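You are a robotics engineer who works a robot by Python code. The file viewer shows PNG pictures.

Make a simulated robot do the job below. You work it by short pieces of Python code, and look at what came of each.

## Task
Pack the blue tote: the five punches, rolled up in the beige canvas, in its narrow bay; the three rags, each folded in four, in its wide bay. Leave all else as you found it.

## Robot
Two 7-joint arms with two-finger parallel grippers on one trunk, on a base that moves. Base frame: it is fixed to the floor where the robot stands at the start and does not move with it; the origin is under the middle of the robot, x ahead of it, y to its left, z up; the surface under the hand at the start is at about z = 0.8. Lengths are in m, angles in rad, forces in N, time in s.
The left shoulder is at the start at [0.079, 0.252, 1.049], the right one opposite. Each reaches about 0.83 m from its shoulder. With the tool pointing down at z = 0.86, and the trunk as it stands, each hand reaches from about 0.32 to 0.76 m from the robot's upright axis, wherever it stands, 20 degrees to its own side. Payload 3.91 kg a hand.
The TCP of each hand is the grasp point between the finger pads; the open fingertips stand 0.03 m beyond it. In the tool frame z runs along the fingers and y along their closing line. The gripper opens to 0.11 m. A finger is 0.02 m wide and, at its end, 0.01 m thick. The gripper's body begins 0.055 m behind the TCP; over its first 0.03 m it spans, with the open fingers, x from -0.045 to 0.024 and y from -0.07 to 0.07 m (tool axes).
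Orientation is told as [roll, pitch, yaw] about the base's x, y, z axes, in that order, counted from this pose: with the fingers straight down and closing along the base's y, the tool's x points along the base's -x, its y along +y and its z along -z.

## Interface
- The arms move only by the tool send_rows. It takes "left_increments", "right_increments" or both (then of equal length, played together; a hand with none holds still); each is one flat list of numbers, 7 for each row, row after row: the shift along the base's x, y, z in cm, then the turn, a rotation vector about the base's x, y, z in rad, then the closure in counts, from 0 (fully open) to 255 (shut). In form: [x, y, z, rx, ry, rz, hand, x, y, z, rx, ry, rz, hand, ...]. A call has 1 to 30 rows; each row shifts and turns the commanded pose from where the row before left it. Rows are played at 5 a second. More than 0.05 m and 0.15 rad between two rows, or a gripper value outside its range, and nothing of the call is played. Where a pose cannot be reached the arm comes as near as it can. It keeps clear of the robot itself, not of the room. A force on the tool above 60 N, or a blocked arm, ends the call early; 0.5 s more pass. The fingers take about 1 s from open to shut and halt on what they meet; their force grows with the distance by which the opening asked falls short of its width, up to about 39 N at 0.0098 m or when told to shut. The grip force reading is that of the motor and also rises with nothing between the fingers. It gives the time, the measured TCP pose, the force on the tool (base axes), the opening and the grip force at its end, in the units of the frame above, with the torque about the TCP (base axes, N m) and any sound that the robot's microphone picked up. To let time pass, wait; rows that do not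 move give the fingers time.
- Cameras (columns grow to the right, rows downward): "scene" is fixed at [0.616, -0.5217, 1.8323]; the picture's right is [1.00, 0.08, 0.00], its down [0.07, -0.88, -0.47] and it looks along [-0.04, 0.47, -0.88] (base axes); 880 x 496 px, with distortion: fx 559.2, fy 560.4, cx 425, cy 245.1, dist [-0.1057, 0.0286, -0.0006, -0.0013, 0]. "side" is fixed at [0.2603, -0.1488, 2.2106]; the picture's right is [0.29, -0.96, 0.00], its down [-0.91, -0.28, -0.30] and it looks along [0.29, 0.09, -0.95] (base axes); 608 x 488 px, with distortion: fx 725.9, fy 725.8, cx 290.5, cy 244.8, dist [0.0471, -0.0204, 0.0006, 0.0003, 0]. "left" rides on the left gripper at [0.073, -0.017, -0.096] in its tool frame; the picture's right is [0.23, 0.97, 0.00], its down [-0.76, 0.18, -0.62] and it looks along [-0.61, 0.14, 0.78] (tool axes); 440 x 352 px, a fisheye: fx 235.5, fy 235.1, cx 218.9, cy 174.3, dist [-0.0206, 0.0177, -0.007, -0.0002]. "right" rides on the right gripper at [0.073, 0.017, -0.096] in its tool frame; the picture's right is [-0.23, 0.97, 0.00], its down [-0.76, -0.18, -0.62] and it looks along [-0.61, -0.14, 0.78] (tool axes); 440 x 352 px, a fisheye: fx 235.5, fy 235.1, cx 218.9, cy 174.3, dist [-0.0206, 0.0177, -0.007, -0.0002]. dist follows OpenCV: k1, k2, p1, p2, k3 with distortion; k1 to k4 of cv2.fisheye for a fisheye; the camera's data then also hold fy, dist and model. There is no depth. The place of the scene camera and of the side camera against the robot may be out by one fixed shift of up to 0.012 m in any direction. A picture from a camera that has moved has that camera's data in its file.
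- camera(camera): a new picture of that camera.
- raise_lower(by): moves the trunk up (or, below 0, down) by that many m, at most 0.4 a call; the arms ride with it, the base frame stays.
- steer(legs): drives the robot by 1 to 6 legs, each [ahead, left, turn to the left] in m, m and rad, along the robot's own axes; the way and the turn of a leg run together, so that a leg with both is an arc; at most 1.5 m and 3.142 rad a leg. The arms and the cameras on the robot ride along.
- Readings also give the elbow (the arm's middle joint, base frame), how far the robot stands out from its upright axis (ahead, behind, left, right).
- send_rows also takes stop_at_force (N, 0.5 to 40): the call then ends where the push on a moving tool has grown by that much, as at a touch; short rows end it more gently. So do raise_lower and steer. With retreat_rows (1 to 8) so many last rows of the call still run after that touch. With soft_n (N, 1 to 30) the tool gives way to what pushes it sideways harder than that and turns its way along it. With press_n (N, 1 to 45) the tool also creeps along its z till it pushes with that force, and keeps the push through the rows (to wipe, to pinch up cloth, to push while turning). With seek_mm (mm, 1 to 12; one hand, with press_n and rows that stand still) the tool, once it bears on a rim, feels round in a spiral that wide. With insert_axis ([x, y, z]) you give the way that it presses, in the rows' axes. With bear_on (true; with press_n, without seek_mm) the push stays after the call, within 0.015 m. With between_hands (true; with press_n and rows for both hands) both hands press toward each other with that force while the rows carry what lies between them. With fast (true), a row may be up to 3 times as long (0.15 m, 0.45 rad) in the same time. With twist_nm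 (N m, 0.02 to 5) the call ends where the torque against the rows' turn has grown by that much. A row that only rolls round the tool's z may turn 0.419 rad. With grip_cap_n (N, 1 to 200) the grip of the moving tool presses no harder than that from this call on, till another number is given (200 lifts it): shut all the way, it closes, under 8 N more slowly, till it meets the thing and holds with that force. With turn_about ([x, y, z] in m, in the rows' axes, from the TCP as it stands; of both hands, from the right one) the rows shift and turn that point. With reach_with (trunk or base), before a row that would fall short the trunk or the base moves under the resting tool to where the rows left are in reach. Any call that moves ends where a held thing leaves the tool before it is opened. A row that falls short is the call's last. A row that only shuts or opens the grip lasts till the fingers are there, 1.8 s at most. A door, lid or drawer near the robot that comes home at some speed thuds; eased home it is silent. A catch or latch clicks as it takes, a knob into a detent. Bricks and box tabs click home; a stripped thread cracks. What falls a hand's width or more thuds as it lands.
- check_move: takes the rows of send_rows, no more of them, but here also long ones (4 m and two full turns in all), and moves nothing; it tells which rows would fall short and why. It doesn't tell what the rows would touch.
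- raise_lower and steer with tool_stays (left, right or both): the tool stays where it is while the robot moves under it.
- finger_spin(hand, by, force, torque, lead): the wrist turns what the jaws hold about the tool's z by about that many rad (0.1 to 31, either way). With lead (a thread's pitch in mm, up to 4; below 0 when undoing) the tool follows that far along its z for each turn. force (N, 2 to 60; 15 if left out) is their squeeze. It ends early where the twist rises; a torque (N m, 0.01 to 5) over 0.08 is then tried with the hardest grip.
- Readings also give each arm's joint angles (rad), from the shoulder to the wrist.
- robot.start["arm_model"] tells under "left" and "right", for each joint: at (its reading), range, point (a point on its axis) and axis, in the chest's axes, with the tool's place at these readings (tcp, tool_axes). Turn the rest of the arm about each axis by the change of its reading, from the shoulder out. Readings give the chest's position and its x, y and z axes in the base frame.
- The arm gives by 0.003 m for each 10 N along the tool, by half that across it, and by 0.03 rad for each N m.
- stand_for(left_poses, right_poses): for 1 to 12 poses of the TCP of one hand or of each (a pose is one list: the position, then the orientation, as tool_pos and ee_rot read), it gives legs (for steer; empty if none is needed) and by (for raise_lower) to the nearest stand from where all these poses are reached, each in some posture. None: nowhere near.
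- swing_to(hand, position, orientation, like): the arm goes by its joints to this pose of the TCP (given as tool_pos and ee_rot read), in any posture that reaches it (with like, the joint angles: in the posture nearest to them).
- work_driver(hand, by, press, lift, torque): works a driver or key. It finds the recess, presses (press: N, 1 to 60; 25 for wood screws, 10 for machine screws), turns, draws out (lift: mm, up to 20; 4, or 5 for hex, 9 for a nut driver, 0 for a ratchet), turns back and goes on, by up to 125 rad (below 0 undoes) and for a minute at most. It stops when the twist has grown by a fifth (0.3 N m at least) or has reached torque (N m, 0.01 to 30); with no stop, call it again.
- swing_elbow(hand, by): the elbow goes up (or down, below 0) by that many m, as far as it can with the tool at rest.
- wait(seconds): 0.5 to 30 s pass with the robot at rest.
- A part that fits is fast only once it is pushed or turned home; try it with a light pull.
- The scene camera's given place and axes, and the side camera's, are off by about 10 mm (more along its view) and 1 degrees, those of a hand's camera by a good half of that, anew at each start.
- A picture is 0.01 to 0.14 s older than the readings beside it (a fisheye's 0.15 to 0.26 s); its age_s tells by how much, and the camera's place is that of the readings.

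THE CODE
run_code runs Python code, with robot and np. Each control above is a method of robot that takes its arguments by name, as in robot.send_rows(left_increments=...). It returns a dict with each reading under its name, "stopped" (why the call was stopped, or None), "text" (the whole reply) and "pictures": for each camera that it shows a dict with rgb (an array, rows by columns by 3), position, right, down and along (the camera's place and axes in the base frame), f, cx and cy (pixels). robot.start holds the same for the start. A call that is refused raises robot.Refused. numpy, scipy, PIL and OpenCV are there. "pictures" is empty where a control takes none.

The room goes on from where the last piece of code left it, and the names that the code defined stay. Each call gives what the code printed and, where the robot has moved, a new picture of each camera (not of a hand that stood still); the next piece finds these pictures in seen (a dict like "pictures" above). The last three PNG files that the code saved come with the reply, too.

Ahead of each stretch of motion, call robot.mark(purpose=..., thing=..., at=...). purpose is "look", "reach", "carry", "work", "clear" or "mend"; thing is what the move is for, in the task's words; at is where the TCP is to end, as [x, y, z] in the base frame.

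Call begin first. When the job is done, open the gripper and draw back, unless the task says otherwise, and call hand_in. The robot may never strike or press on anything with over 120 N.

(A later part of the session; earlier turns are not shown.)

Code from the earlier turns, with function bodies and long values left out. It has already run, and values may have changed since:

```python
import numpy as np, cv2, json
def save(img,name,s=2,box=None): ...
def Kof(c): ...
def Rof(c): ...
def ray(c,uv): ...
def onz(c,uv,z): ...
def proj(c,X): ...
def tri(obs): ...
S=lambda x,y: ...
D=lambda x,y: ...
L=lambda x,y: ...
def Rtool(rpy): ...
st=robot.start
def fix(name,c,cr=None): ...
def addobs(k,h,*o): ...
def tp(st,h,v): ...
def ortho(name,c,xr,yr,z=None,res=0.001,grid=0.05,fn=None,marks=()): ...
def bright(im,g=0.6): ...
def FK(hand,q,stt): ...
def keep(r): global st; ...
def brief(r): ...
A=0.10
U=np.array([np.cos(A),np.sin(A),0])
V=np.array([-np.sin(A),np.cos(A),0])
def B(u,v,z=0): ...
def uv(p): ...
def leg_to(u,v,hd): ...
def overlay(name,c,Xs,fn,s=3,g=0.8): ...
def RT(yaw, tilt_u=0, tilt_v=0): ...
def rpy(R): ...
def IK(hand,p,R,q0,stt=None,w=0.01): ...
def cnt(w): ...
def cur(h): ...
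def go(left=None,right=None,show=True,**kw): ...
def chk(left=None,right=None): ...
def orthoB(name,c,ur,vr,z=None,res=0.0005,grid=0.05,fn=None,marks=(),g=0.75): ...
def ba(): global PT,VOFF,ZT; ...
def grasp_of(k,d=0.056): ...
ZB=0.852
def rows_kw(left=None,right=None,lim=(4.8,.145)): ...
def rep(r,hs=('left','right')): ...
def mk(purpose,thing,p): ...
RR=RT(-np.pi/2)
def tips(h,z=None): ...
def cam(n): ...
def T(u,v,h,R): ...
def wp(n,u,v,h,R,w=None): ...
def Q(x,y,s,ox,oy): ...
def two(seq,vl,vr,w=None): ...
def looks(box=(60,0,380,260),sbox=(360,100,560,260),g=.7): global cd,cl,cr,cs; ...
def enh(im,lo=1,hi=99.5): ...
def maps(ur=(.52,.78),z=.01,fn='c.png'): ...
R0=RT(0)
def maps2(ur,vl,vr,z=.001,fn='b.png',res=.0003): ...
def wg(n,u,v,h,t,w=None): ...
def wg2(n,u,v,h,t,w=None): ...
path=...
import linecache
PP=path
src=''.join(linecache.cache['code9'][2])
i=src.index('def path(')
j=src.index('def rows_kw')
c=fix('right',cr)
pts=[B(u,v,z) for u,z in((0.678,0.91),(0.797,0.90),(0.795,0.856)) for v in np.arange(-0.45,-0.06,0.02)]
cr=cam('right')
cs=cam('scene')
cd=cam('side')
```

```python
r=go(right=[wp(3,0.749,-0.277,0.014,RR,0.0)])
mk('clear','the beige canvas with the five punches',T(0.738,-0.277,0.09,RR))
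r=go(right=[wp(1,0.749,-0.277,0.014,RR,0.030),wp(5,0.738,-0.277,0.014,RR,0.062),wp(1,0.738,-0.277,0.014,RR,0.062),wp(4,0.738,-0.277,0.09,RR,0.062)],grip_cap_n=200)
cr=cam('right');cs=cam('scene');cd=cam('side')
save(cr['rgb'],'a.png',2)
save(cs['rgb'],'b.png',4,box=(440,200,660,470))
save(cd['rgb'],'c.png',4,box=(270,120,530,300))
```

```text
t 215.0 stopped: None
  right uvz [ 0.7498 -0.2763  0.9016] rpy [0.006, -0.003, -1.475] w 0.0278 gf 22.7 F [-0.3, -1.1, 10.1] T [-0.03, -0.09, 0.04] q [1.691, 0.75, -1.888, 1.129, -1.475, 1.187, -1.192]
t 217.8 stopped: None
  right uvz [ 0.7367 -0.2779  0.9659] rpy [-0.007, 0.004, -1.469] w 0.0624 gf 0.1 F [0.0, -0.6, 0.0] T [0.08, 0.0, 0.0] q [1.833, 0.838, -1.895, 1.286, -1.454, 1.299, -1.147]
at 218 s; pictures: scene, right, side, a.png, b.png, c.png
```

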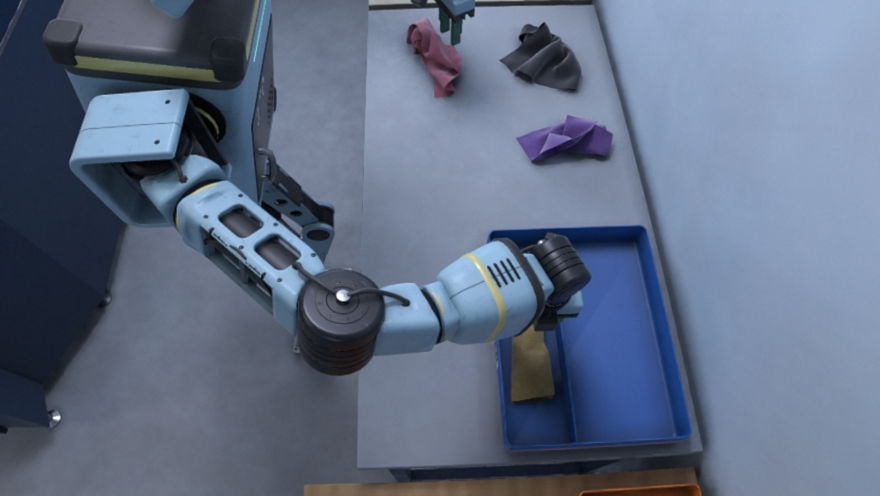

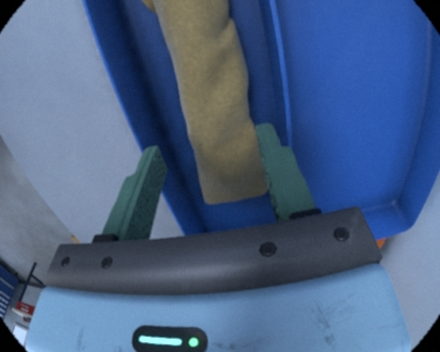

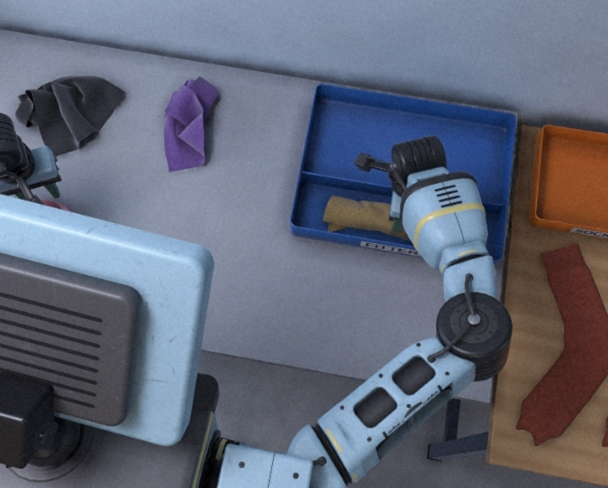

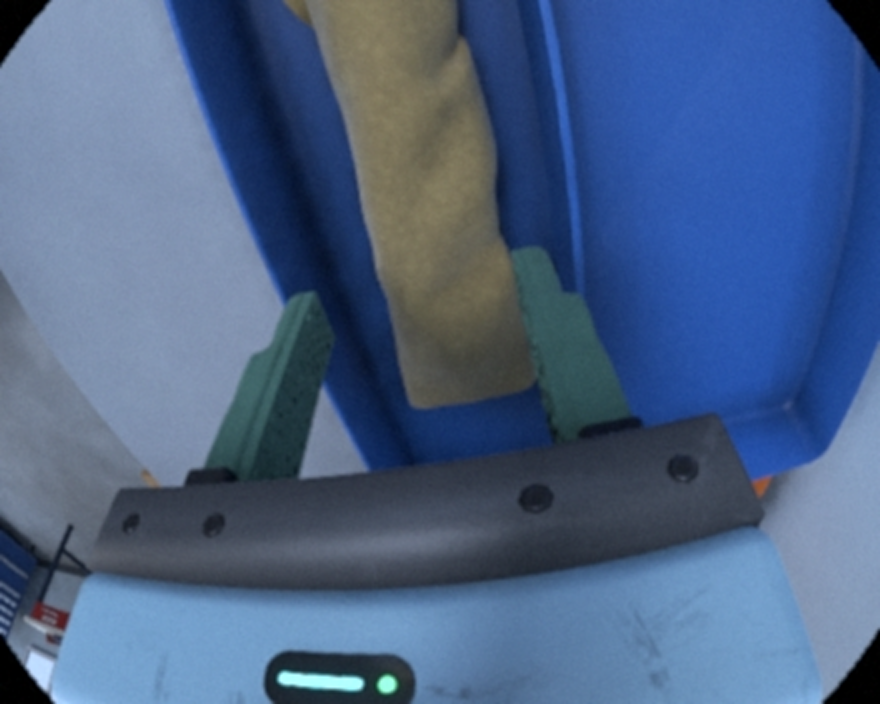

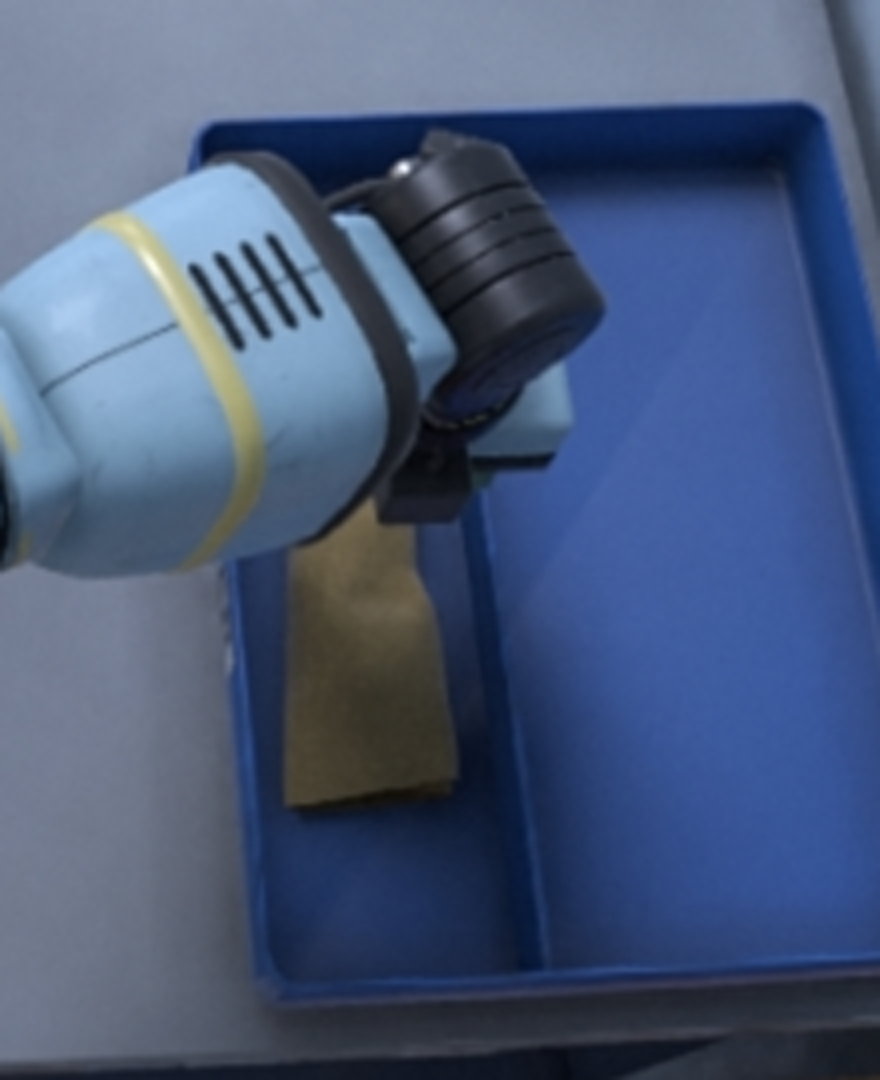

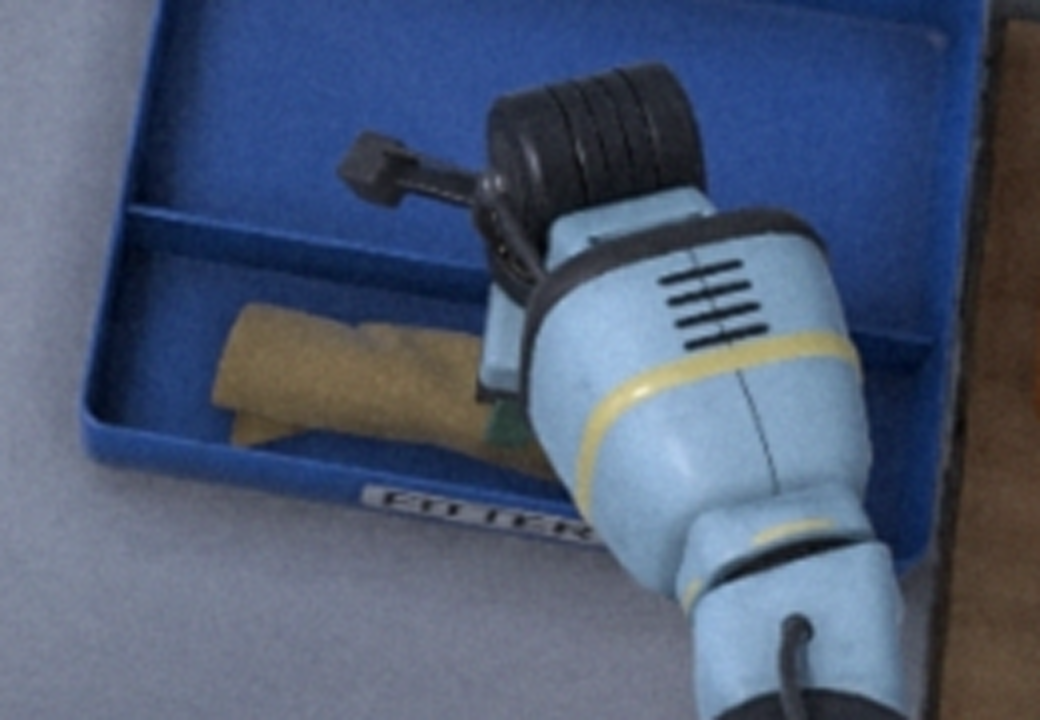

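```python
cl=cam('left');cs=cam('scene');cd=cam('side')
save(bright(cl['rgb'],.75),'a.png',4,box=(0,20,400,250))
save(bright(cs['rgb'],.7),'b.png',6,box=(390,5,630,180))
save(bright(cd['rgb'],.7),'c.png',6,box=(0,60,240,230))
```

```text
at 218 s; pictures: a.png, b.png, c.png
```

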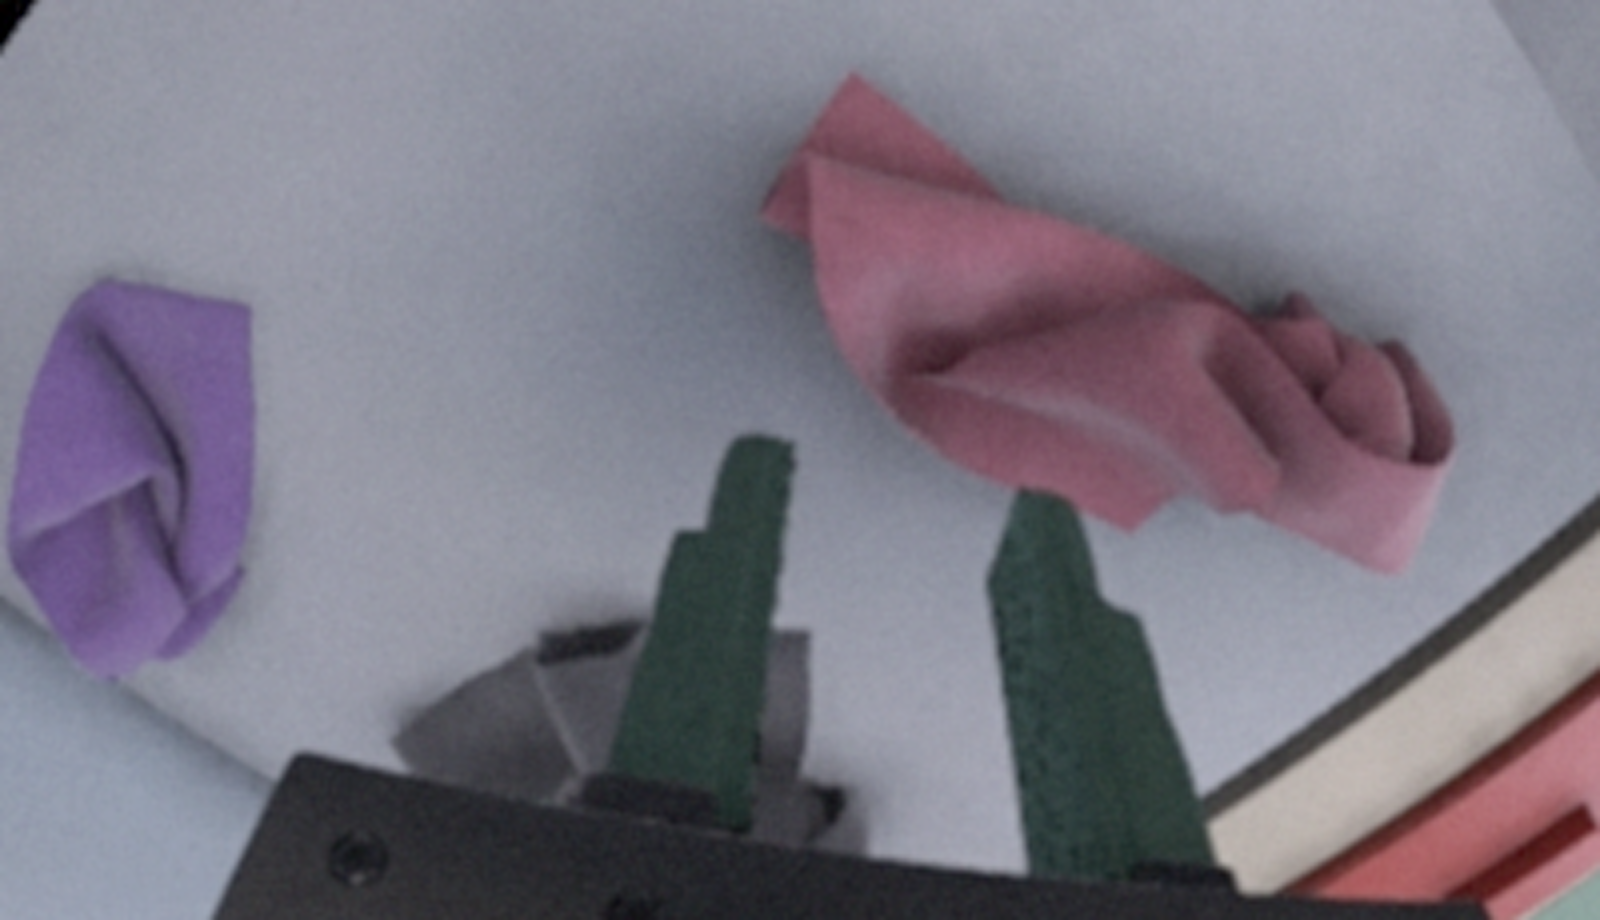

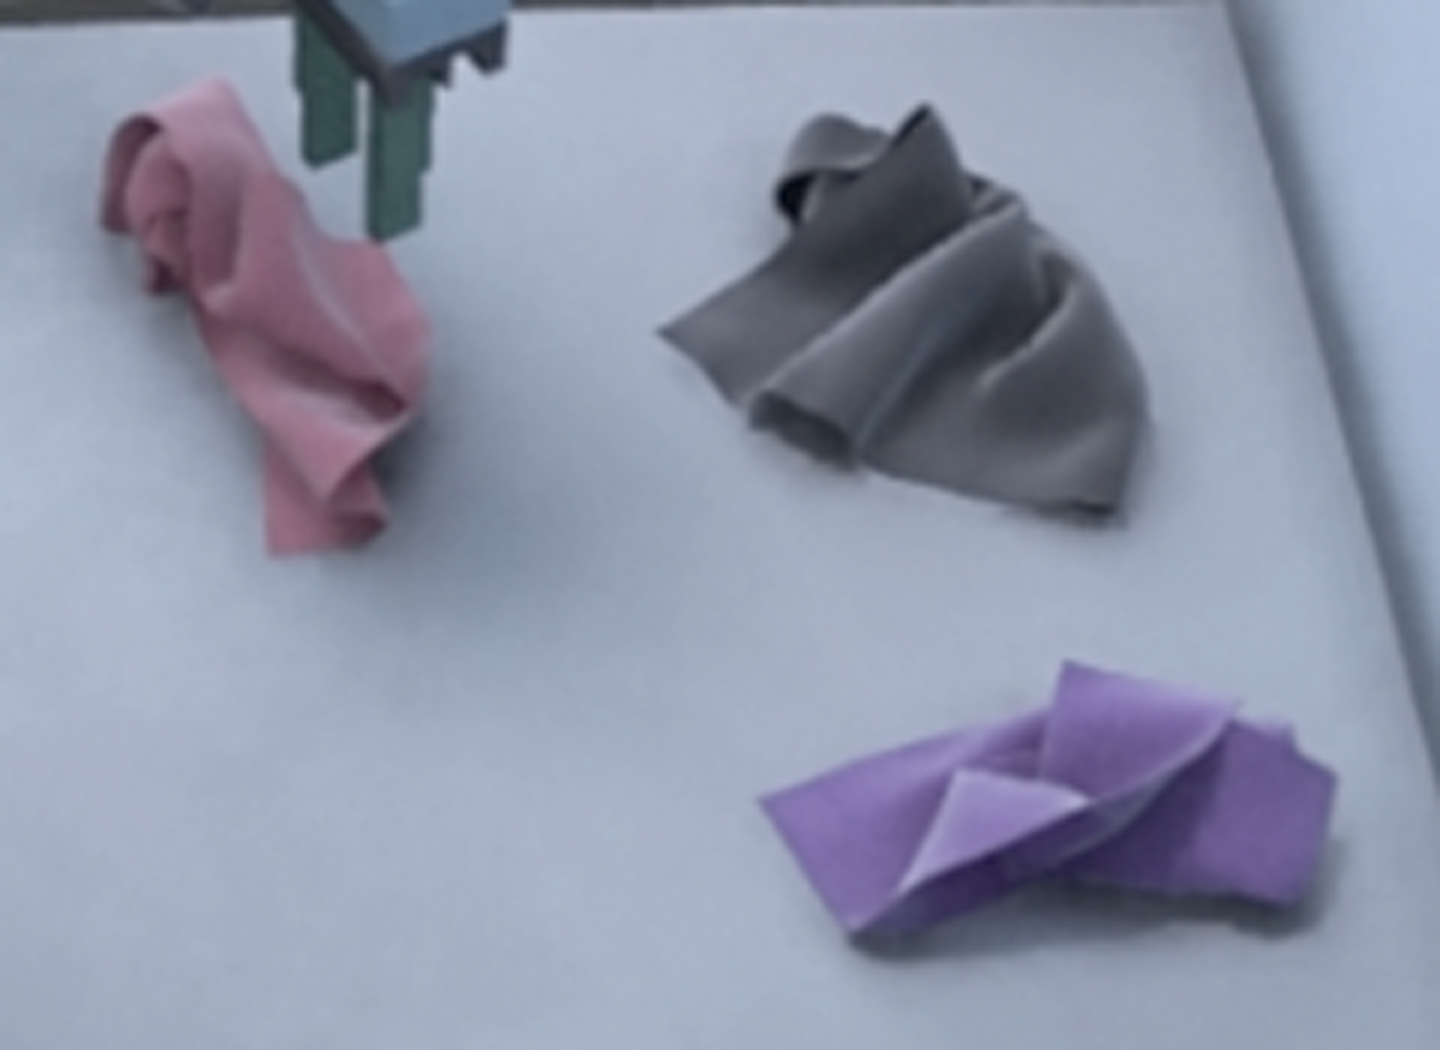

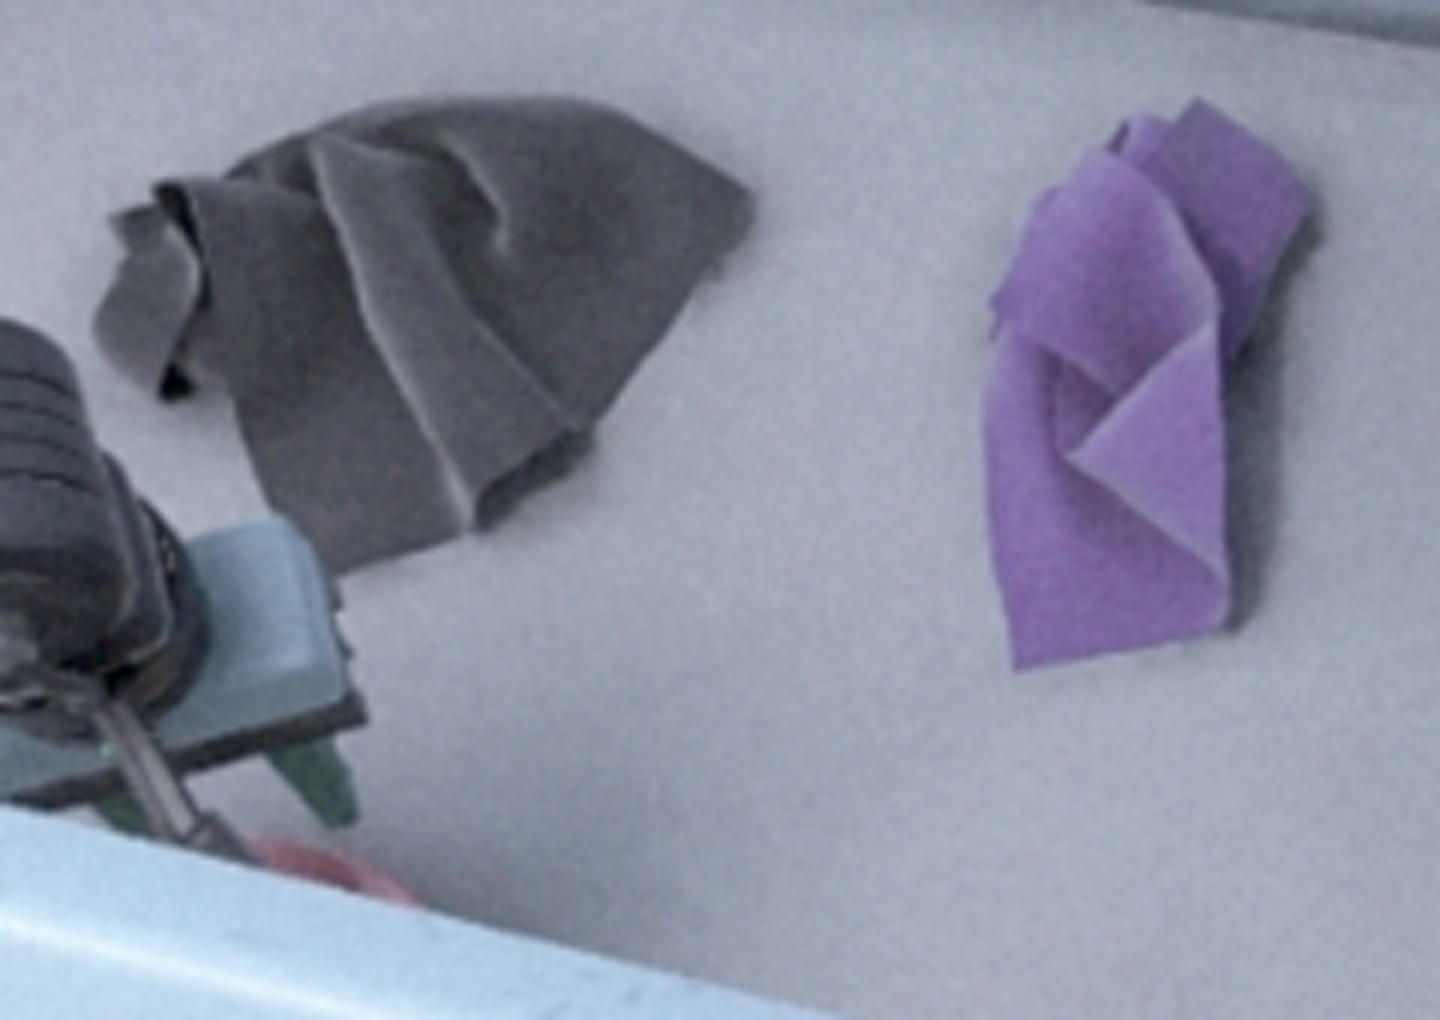

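```python
orthoB('left',cl,(0.48,0.74),(0.26,0.64),z=ZB+0.002,res=0.0003,grid=0.02,fn='a.png')
orthoB('scene',cs,(0.48,0.74),(0.26,0.64),z=0.849,res=0.0003,grid=0.02,fn='b.png')
def Lp(x,y): return np.array([(x+.5)/4-.5,(y+.5)/4-.5+20])
def Sp(x,y): return np.array([(x+.5)/6-.5+390,(y+.5)/6-.5+5])
for nm,l,s in [('K1',(853,72),(268,555)),('fold',(762,210),(388,525)),('top',(805,153),(325,500)),('K2?',(1135,532),(380,243)),('tip',(1297,293),(150,292)),('loop',(1400,572),(218,76))]:
    print(nm,[uv(x) if np.size(x)==3 else x for x in (lambda t: t if isinstance(t,tuple) else (t,))(tri([(fix('left',cl),Lp(*l)),(fix('scene',cs),Sp(*s))]))])
```

```text
K1 [array([0.5855, 0.3151, 0.8489]), [array([ 0.2, -0.3]), array([ 0.2, -0. ])]]
fold [array([0.6319, 0.3213, 0.8575]), [array([-0.1,  0.2]), array([-0.1,  0. ])]]
top [array([0.6075, 0.3189, 0.8749]), [array([ 0.2, -0.3]), array([ 0.1, -0. ])]]
K2? [array([0.6368, 0.4875, 0.8489]), [array([ 0. , -0.1]), array([ 0., -0.])]]
tip [array([0.5403, 0.4551, 0.8549]), [array([ 0.1, -0. ]), array([0., 0.])]]
loop [array([0.5705, 0.525 , 0.9061]), [array([ 0. , -0.1]), array([ 0., -0.])]]
at 218 s; pictures: a.png, b.png
```

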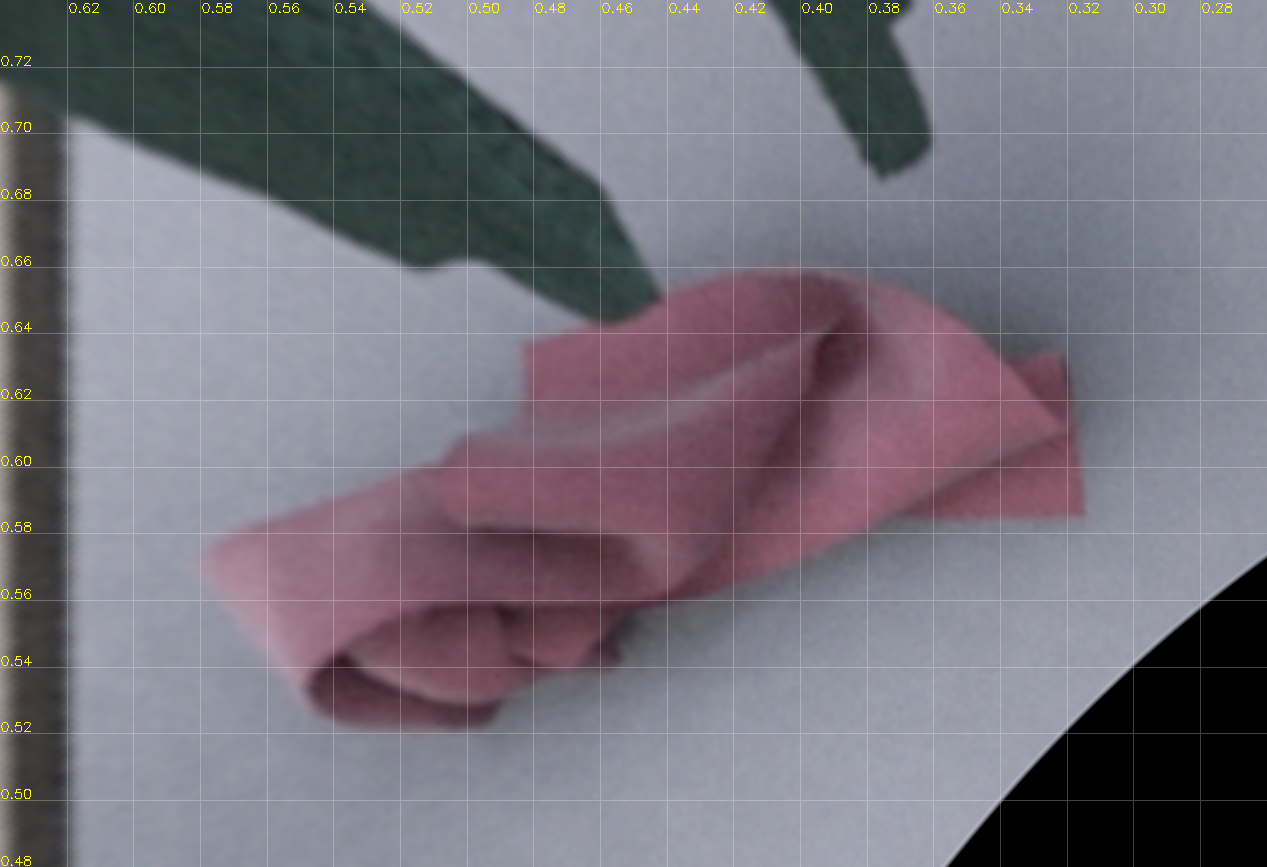

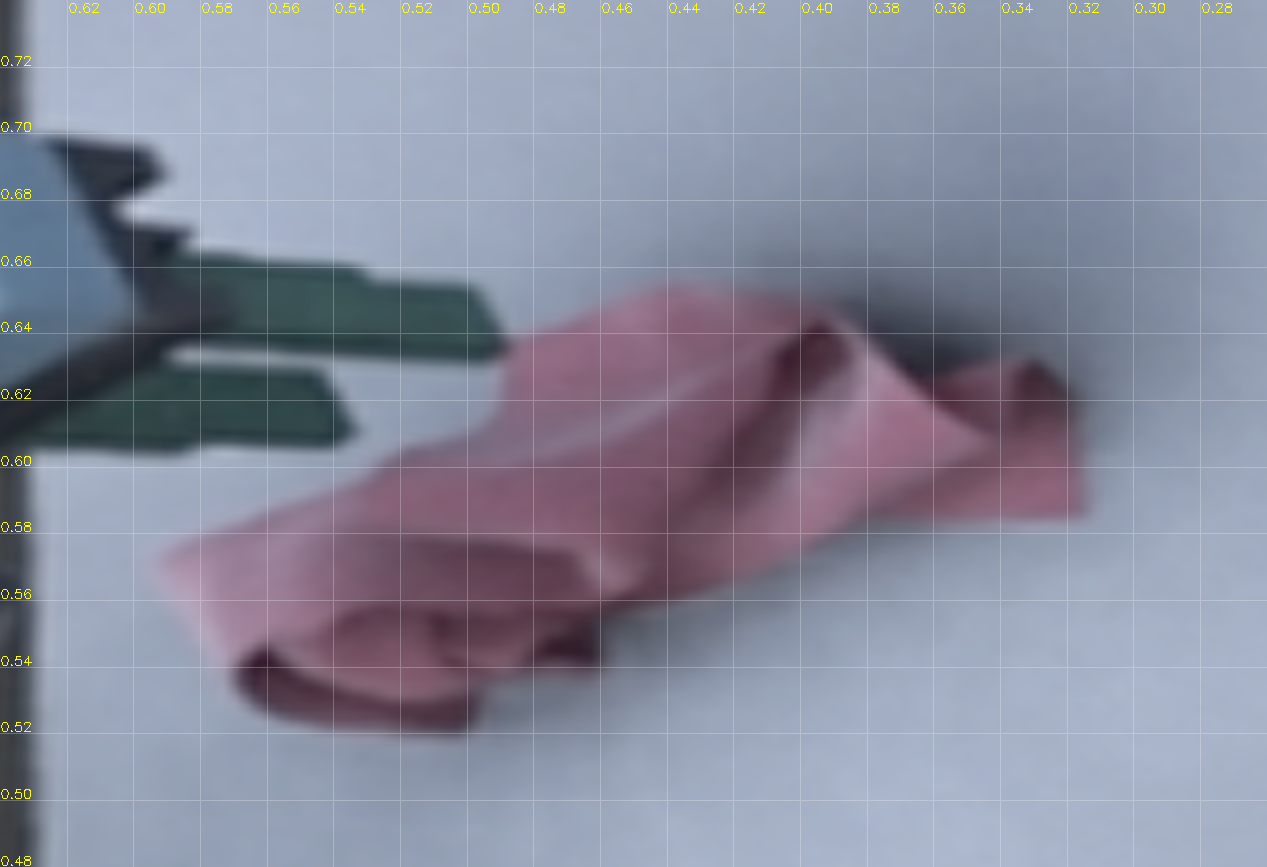

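```python
ks=sorted([k for k in linecache.cache if k.startswith('code') and k[4:].isdigit()],key=lambda k:int(k[4:]))
hit=[k for k in ks if 'press_n=5' in ''.join(linecache.cache[k][2]) and 'linecache' not in ''.join(linecache.cache[k][2])]
print(hit)
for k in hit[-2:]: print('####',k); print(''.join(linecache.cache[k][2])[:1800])
# reach tests as if the base stood 0.055 further forward
d=0.055
print('R K1'); chk(right=[wp(10,0.60-d,0.0,0.12,RR),wp(10,0.60-d,0.33,0.003,RR),wp(10,0.60-d,0.2,0.3,R0),wp(10,0.54-d,0.0,0.12,R0),wp(5,0.72-d,0.0,0.01,R0)])
print('L K2'); chk(left=[wp(10,0.632-d,0.465,0.003,RT(.2)),wp(10,0.62-d,0.45,0.3,R0),wp(10,0.54-d,0.26,0.12,R0),wp(5,0.72-d,0.26,0.01,R0)])
```

```text
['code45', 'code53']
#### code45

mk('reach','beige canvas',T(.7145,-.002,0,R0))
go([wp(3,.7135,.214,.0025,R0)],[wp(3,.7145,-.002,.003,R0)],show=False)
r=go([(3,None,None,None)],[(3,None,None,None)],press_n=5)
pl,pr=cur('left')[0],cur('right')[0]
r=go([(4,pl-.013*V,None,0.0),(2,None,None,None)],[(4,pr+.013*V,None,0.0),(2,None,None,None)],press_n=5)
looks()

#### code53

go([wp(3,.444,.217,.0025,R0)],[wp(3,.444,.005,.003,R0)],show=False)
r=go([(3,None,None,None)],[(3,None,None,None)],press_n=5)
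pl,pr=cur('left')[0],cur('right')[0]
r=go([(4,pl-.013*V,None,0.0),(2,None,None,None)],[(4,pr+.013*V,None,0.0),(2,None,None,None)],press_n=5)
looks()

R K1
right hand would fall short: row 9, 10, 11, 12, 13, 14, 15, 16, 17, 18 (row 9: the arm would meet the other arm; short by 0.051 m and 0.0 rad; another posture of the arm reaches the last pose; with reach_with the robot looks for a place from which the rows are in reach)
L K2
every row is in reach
at 218 s; pictures: scene, side
```

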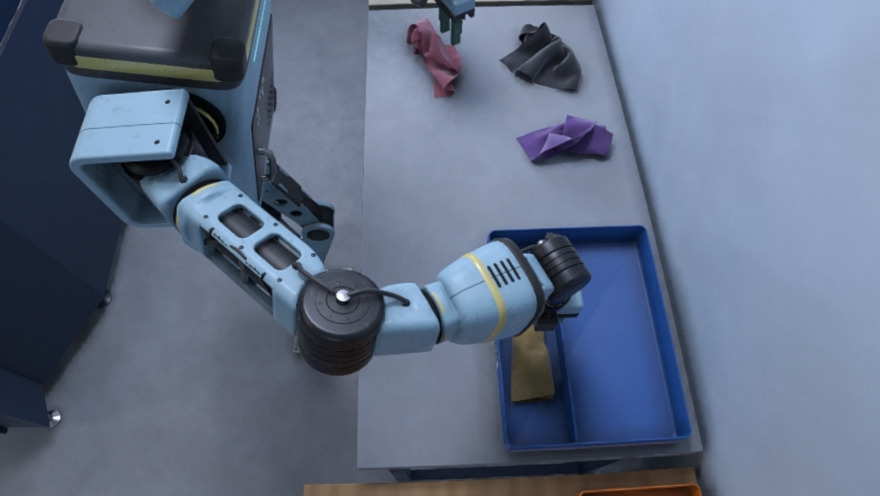

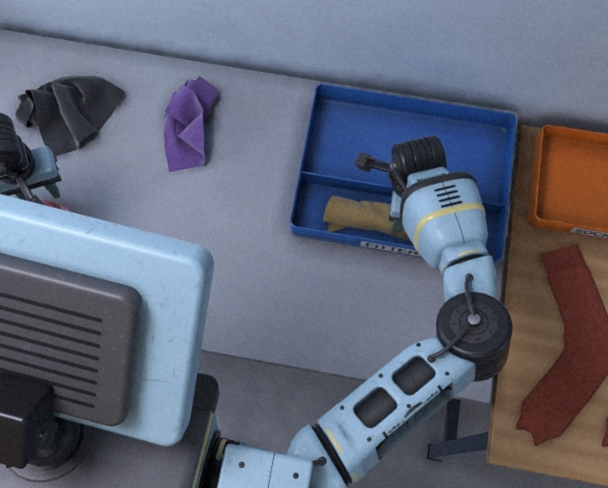

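```python
R2=RT(0.2)
d2=np.array([np.sin(.2),-np.cos(.2)])   # into the cloth along the edge
K2=np.array([0.6368,0.4875]); n2=np.array([-np.cos(.2),-np.sin(.2)])
g2=K2+d2*(0.007+0.017)+n2*0.007
print(g2)
mk('reach','the pink rag',T(g2[0],g2[1],0.003,R2))
r=keep(robot.steer(legs=[leg_to(0.243,0.106,A)])); rep(r)
print(uv(np.r_[st['robot x, y, heading'][:2],0]),st['robot x, y, heading'])
r=go(left=[wp(5,g2[0],g2[1],0.045,R2,0.034)])
cl=cam('left');cs=cam('scene');cd=cam('side')
save(bright(cl['rgb'],.75),'a.png',3)
orthoB('left',cl,(0.54,0.72),(0.36,0.58),z=ZB,res=0.0002,grid=0.02,fn='b.png',marks=[g2+d2*s*.017+n2*t*.01 for s in(-1,1) for t in(-1,1)])
```

```text
[0.6347 0.4626]
t 219.3 stopped: None
  left uvz [0.674  0.3591 1.0227] rpy [-0.005, 0.0, 0.598] w 0.0343 gf 0.0 F [-0.1, 0.0, -0.2] T [-0.01, 0.01, 0.01] q [2.11, 0.873, -2.051, 1.955, -1.466, 1.276, -1.625]
  right uvz [ 0.7899 -0.2781  0.9663] rpy [-0.007, 0.004, -1.469] w 0.0624 gf 0.1 F [-0.2, -0.1, 0.5] T [0.02, 0.0, 0.01] q [1.833, 0.834, -1.895, 1.283, -1.454, 1.299, -1.148]
[0.244 0.105 0.   ] [0.2323, 0.1288, 0.095]
t 220.8 stopped: None
  left uvz [0.6356 0.4632 0.9263] rpy [-0.003, 0.002, 0.302] w 0.0343 gf 0.1 F [0.0, 0.0, -0.5] T [-0.01, 0.01, 0.0] q [1.962, 1.147, -2.161, 1.979, -1.686, 1.14, -2.101]
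at 221 s; pictures: scene, right, left, side, a.png, b.png
```

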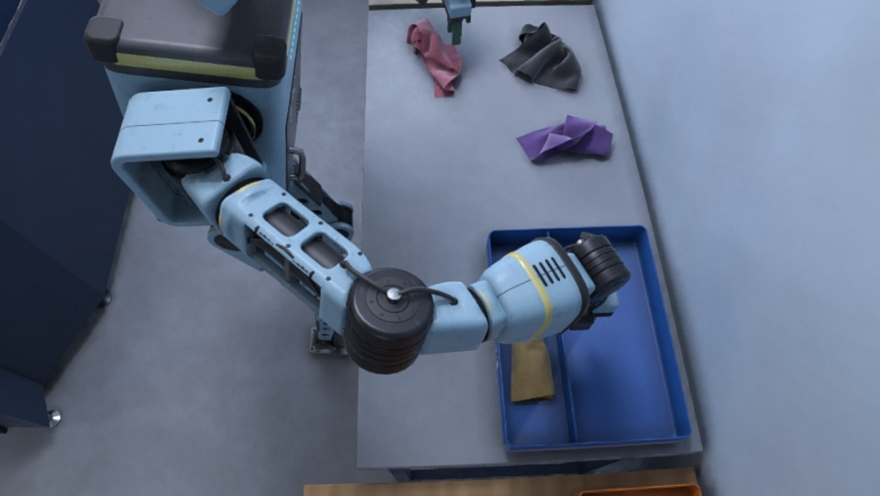

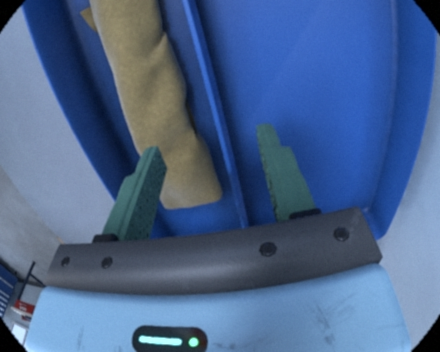

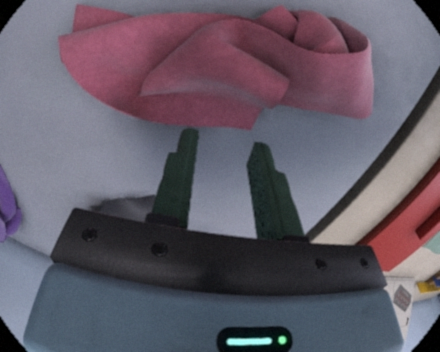

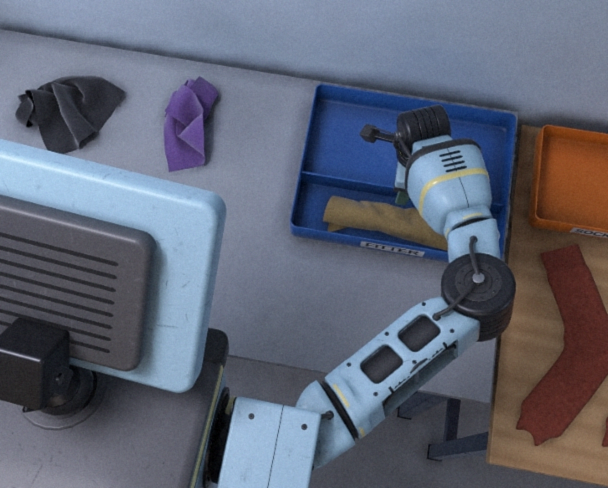

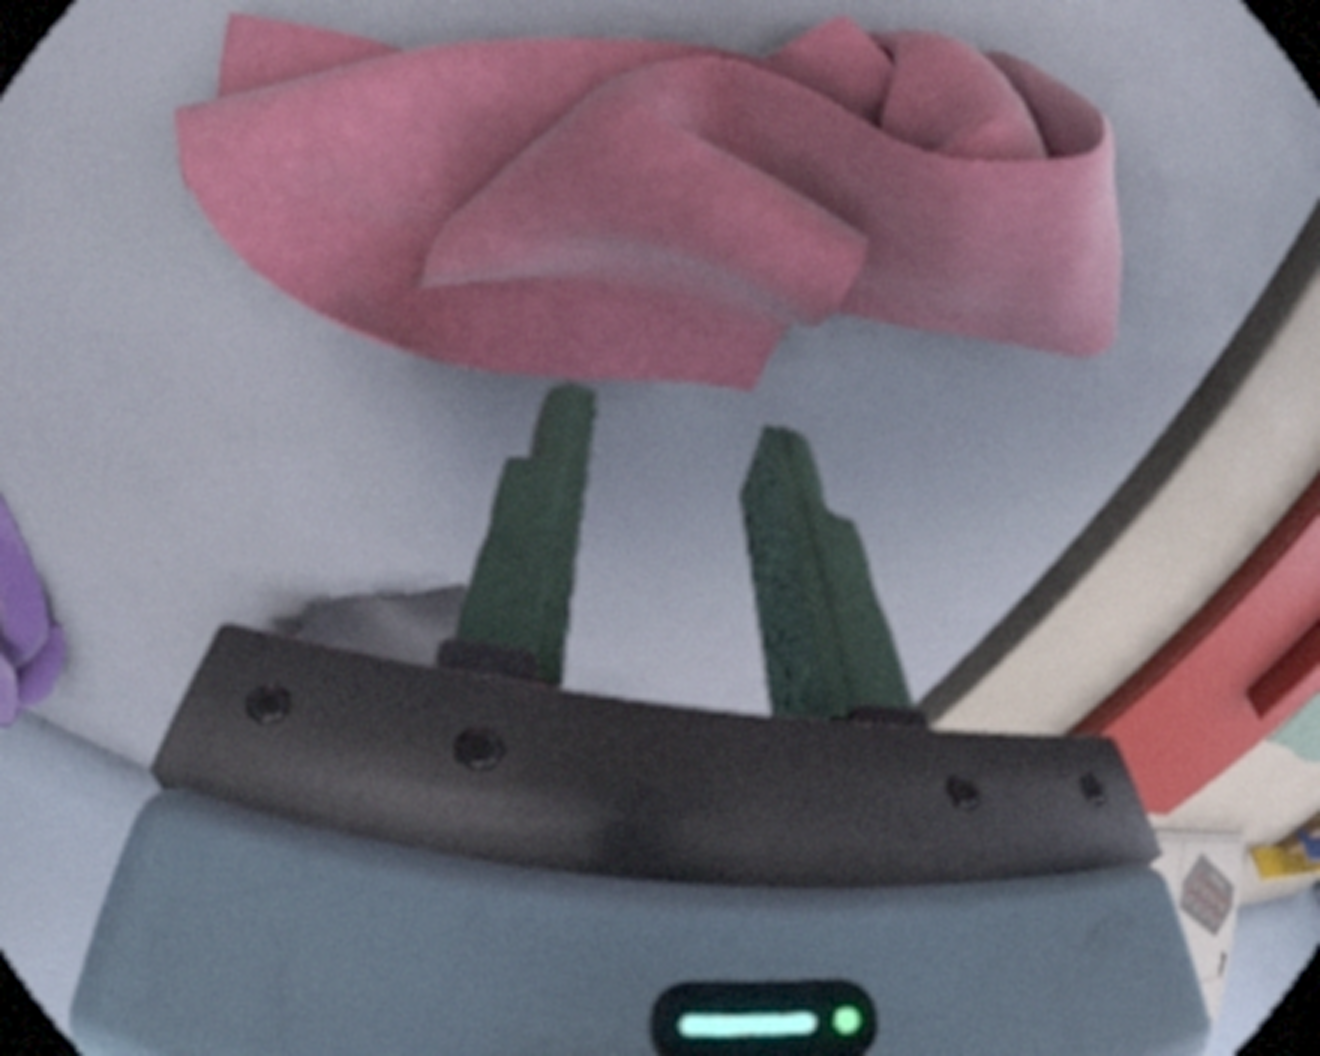

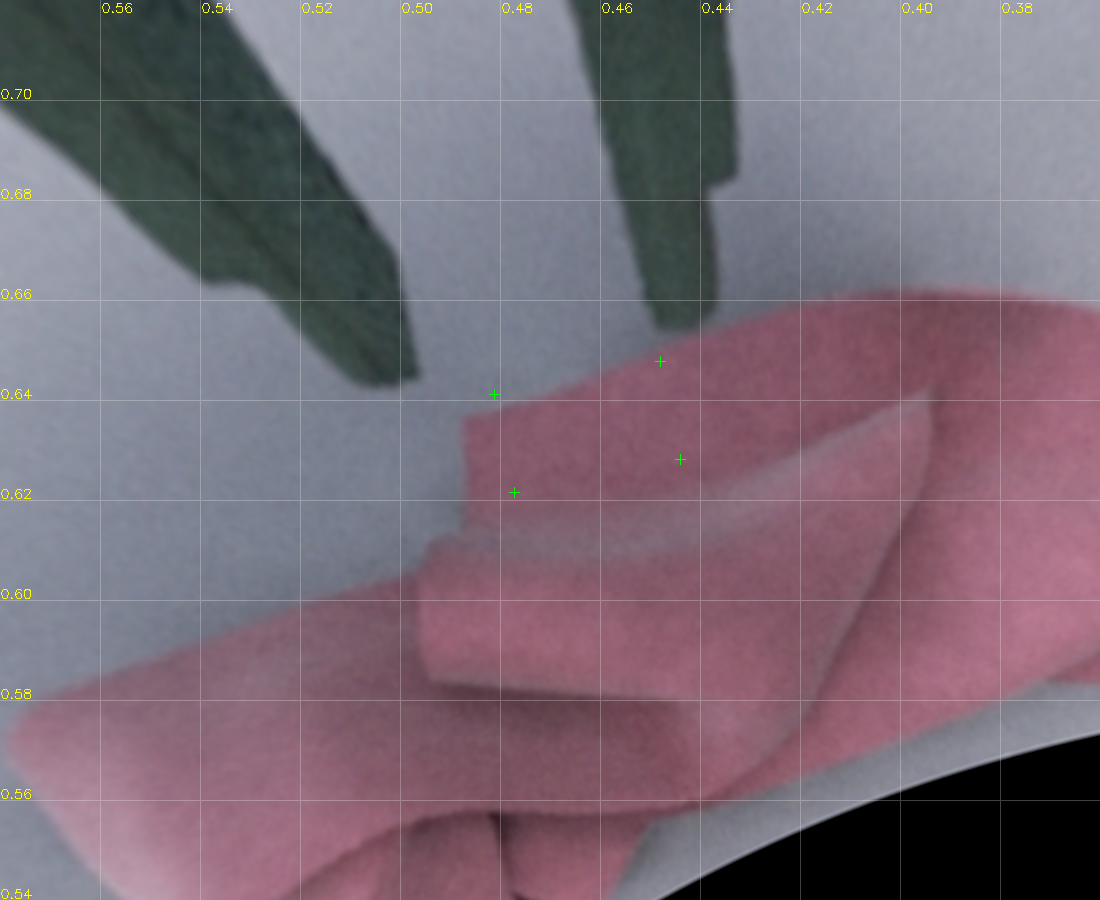

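```python
def d3(d): return d[0]*U+d[1]*V
def pinch(left=None,right=None,press=5,shift=0.013,h0=0.003):
    # each: (g(u,v), R, d into the cloth)
    W={h:x for h,x in(('left',left),('right',right)) if x is not None}
    r=go(**{h:[wp(3,x[0][0],x[0][1],h0,x[1])] for h,x in W.items()},show=False)
    r=go(**{h:[(3,None,None,None)] for h in W},press_n=press)
    r=go(**{h:[(4,cur(h)[0]+shift*d3(x[2]),None,0.0),(2,None,None,None)] for h,x in W.items()},press_n=press)
    return r
r=pinch(left=(g2,R2,d2))
cl=cam('left');cs=cam('scene')
save(bright(cl['rgb'],.75),'a.png',3)
save(bright(cs['rgb'],.7),'b.png',6,box=(380,0,560,130))
```

```text
t 222.8 stopped: None
  left uvz [0.6353 0.4617 0.8819] rpy [0.006, -0.002, 0.297] w 0.0343 gf 0.2 F [-1.0, 1.2, 7.1] T [0.01, 0.08, -0.01] q [1.854, 1.094, -2.176, 1.92, -1.756, 1.047, -2.075]
t 224.2 stopped: None
  left uvz [0.6372 0.4488 0.8822] rpy [0.009, -0.005, 0.3] w 0.0039 gf 5.8 F [-0.1, 1.3, 5.0] T [-0.03, 0.06, 0.0] q [1.847, 1.065, -2.166, 1.929, -1.766, 1.054, -2.028]
at 224 s; pictures: scene, left, side, a.png, b.png
```

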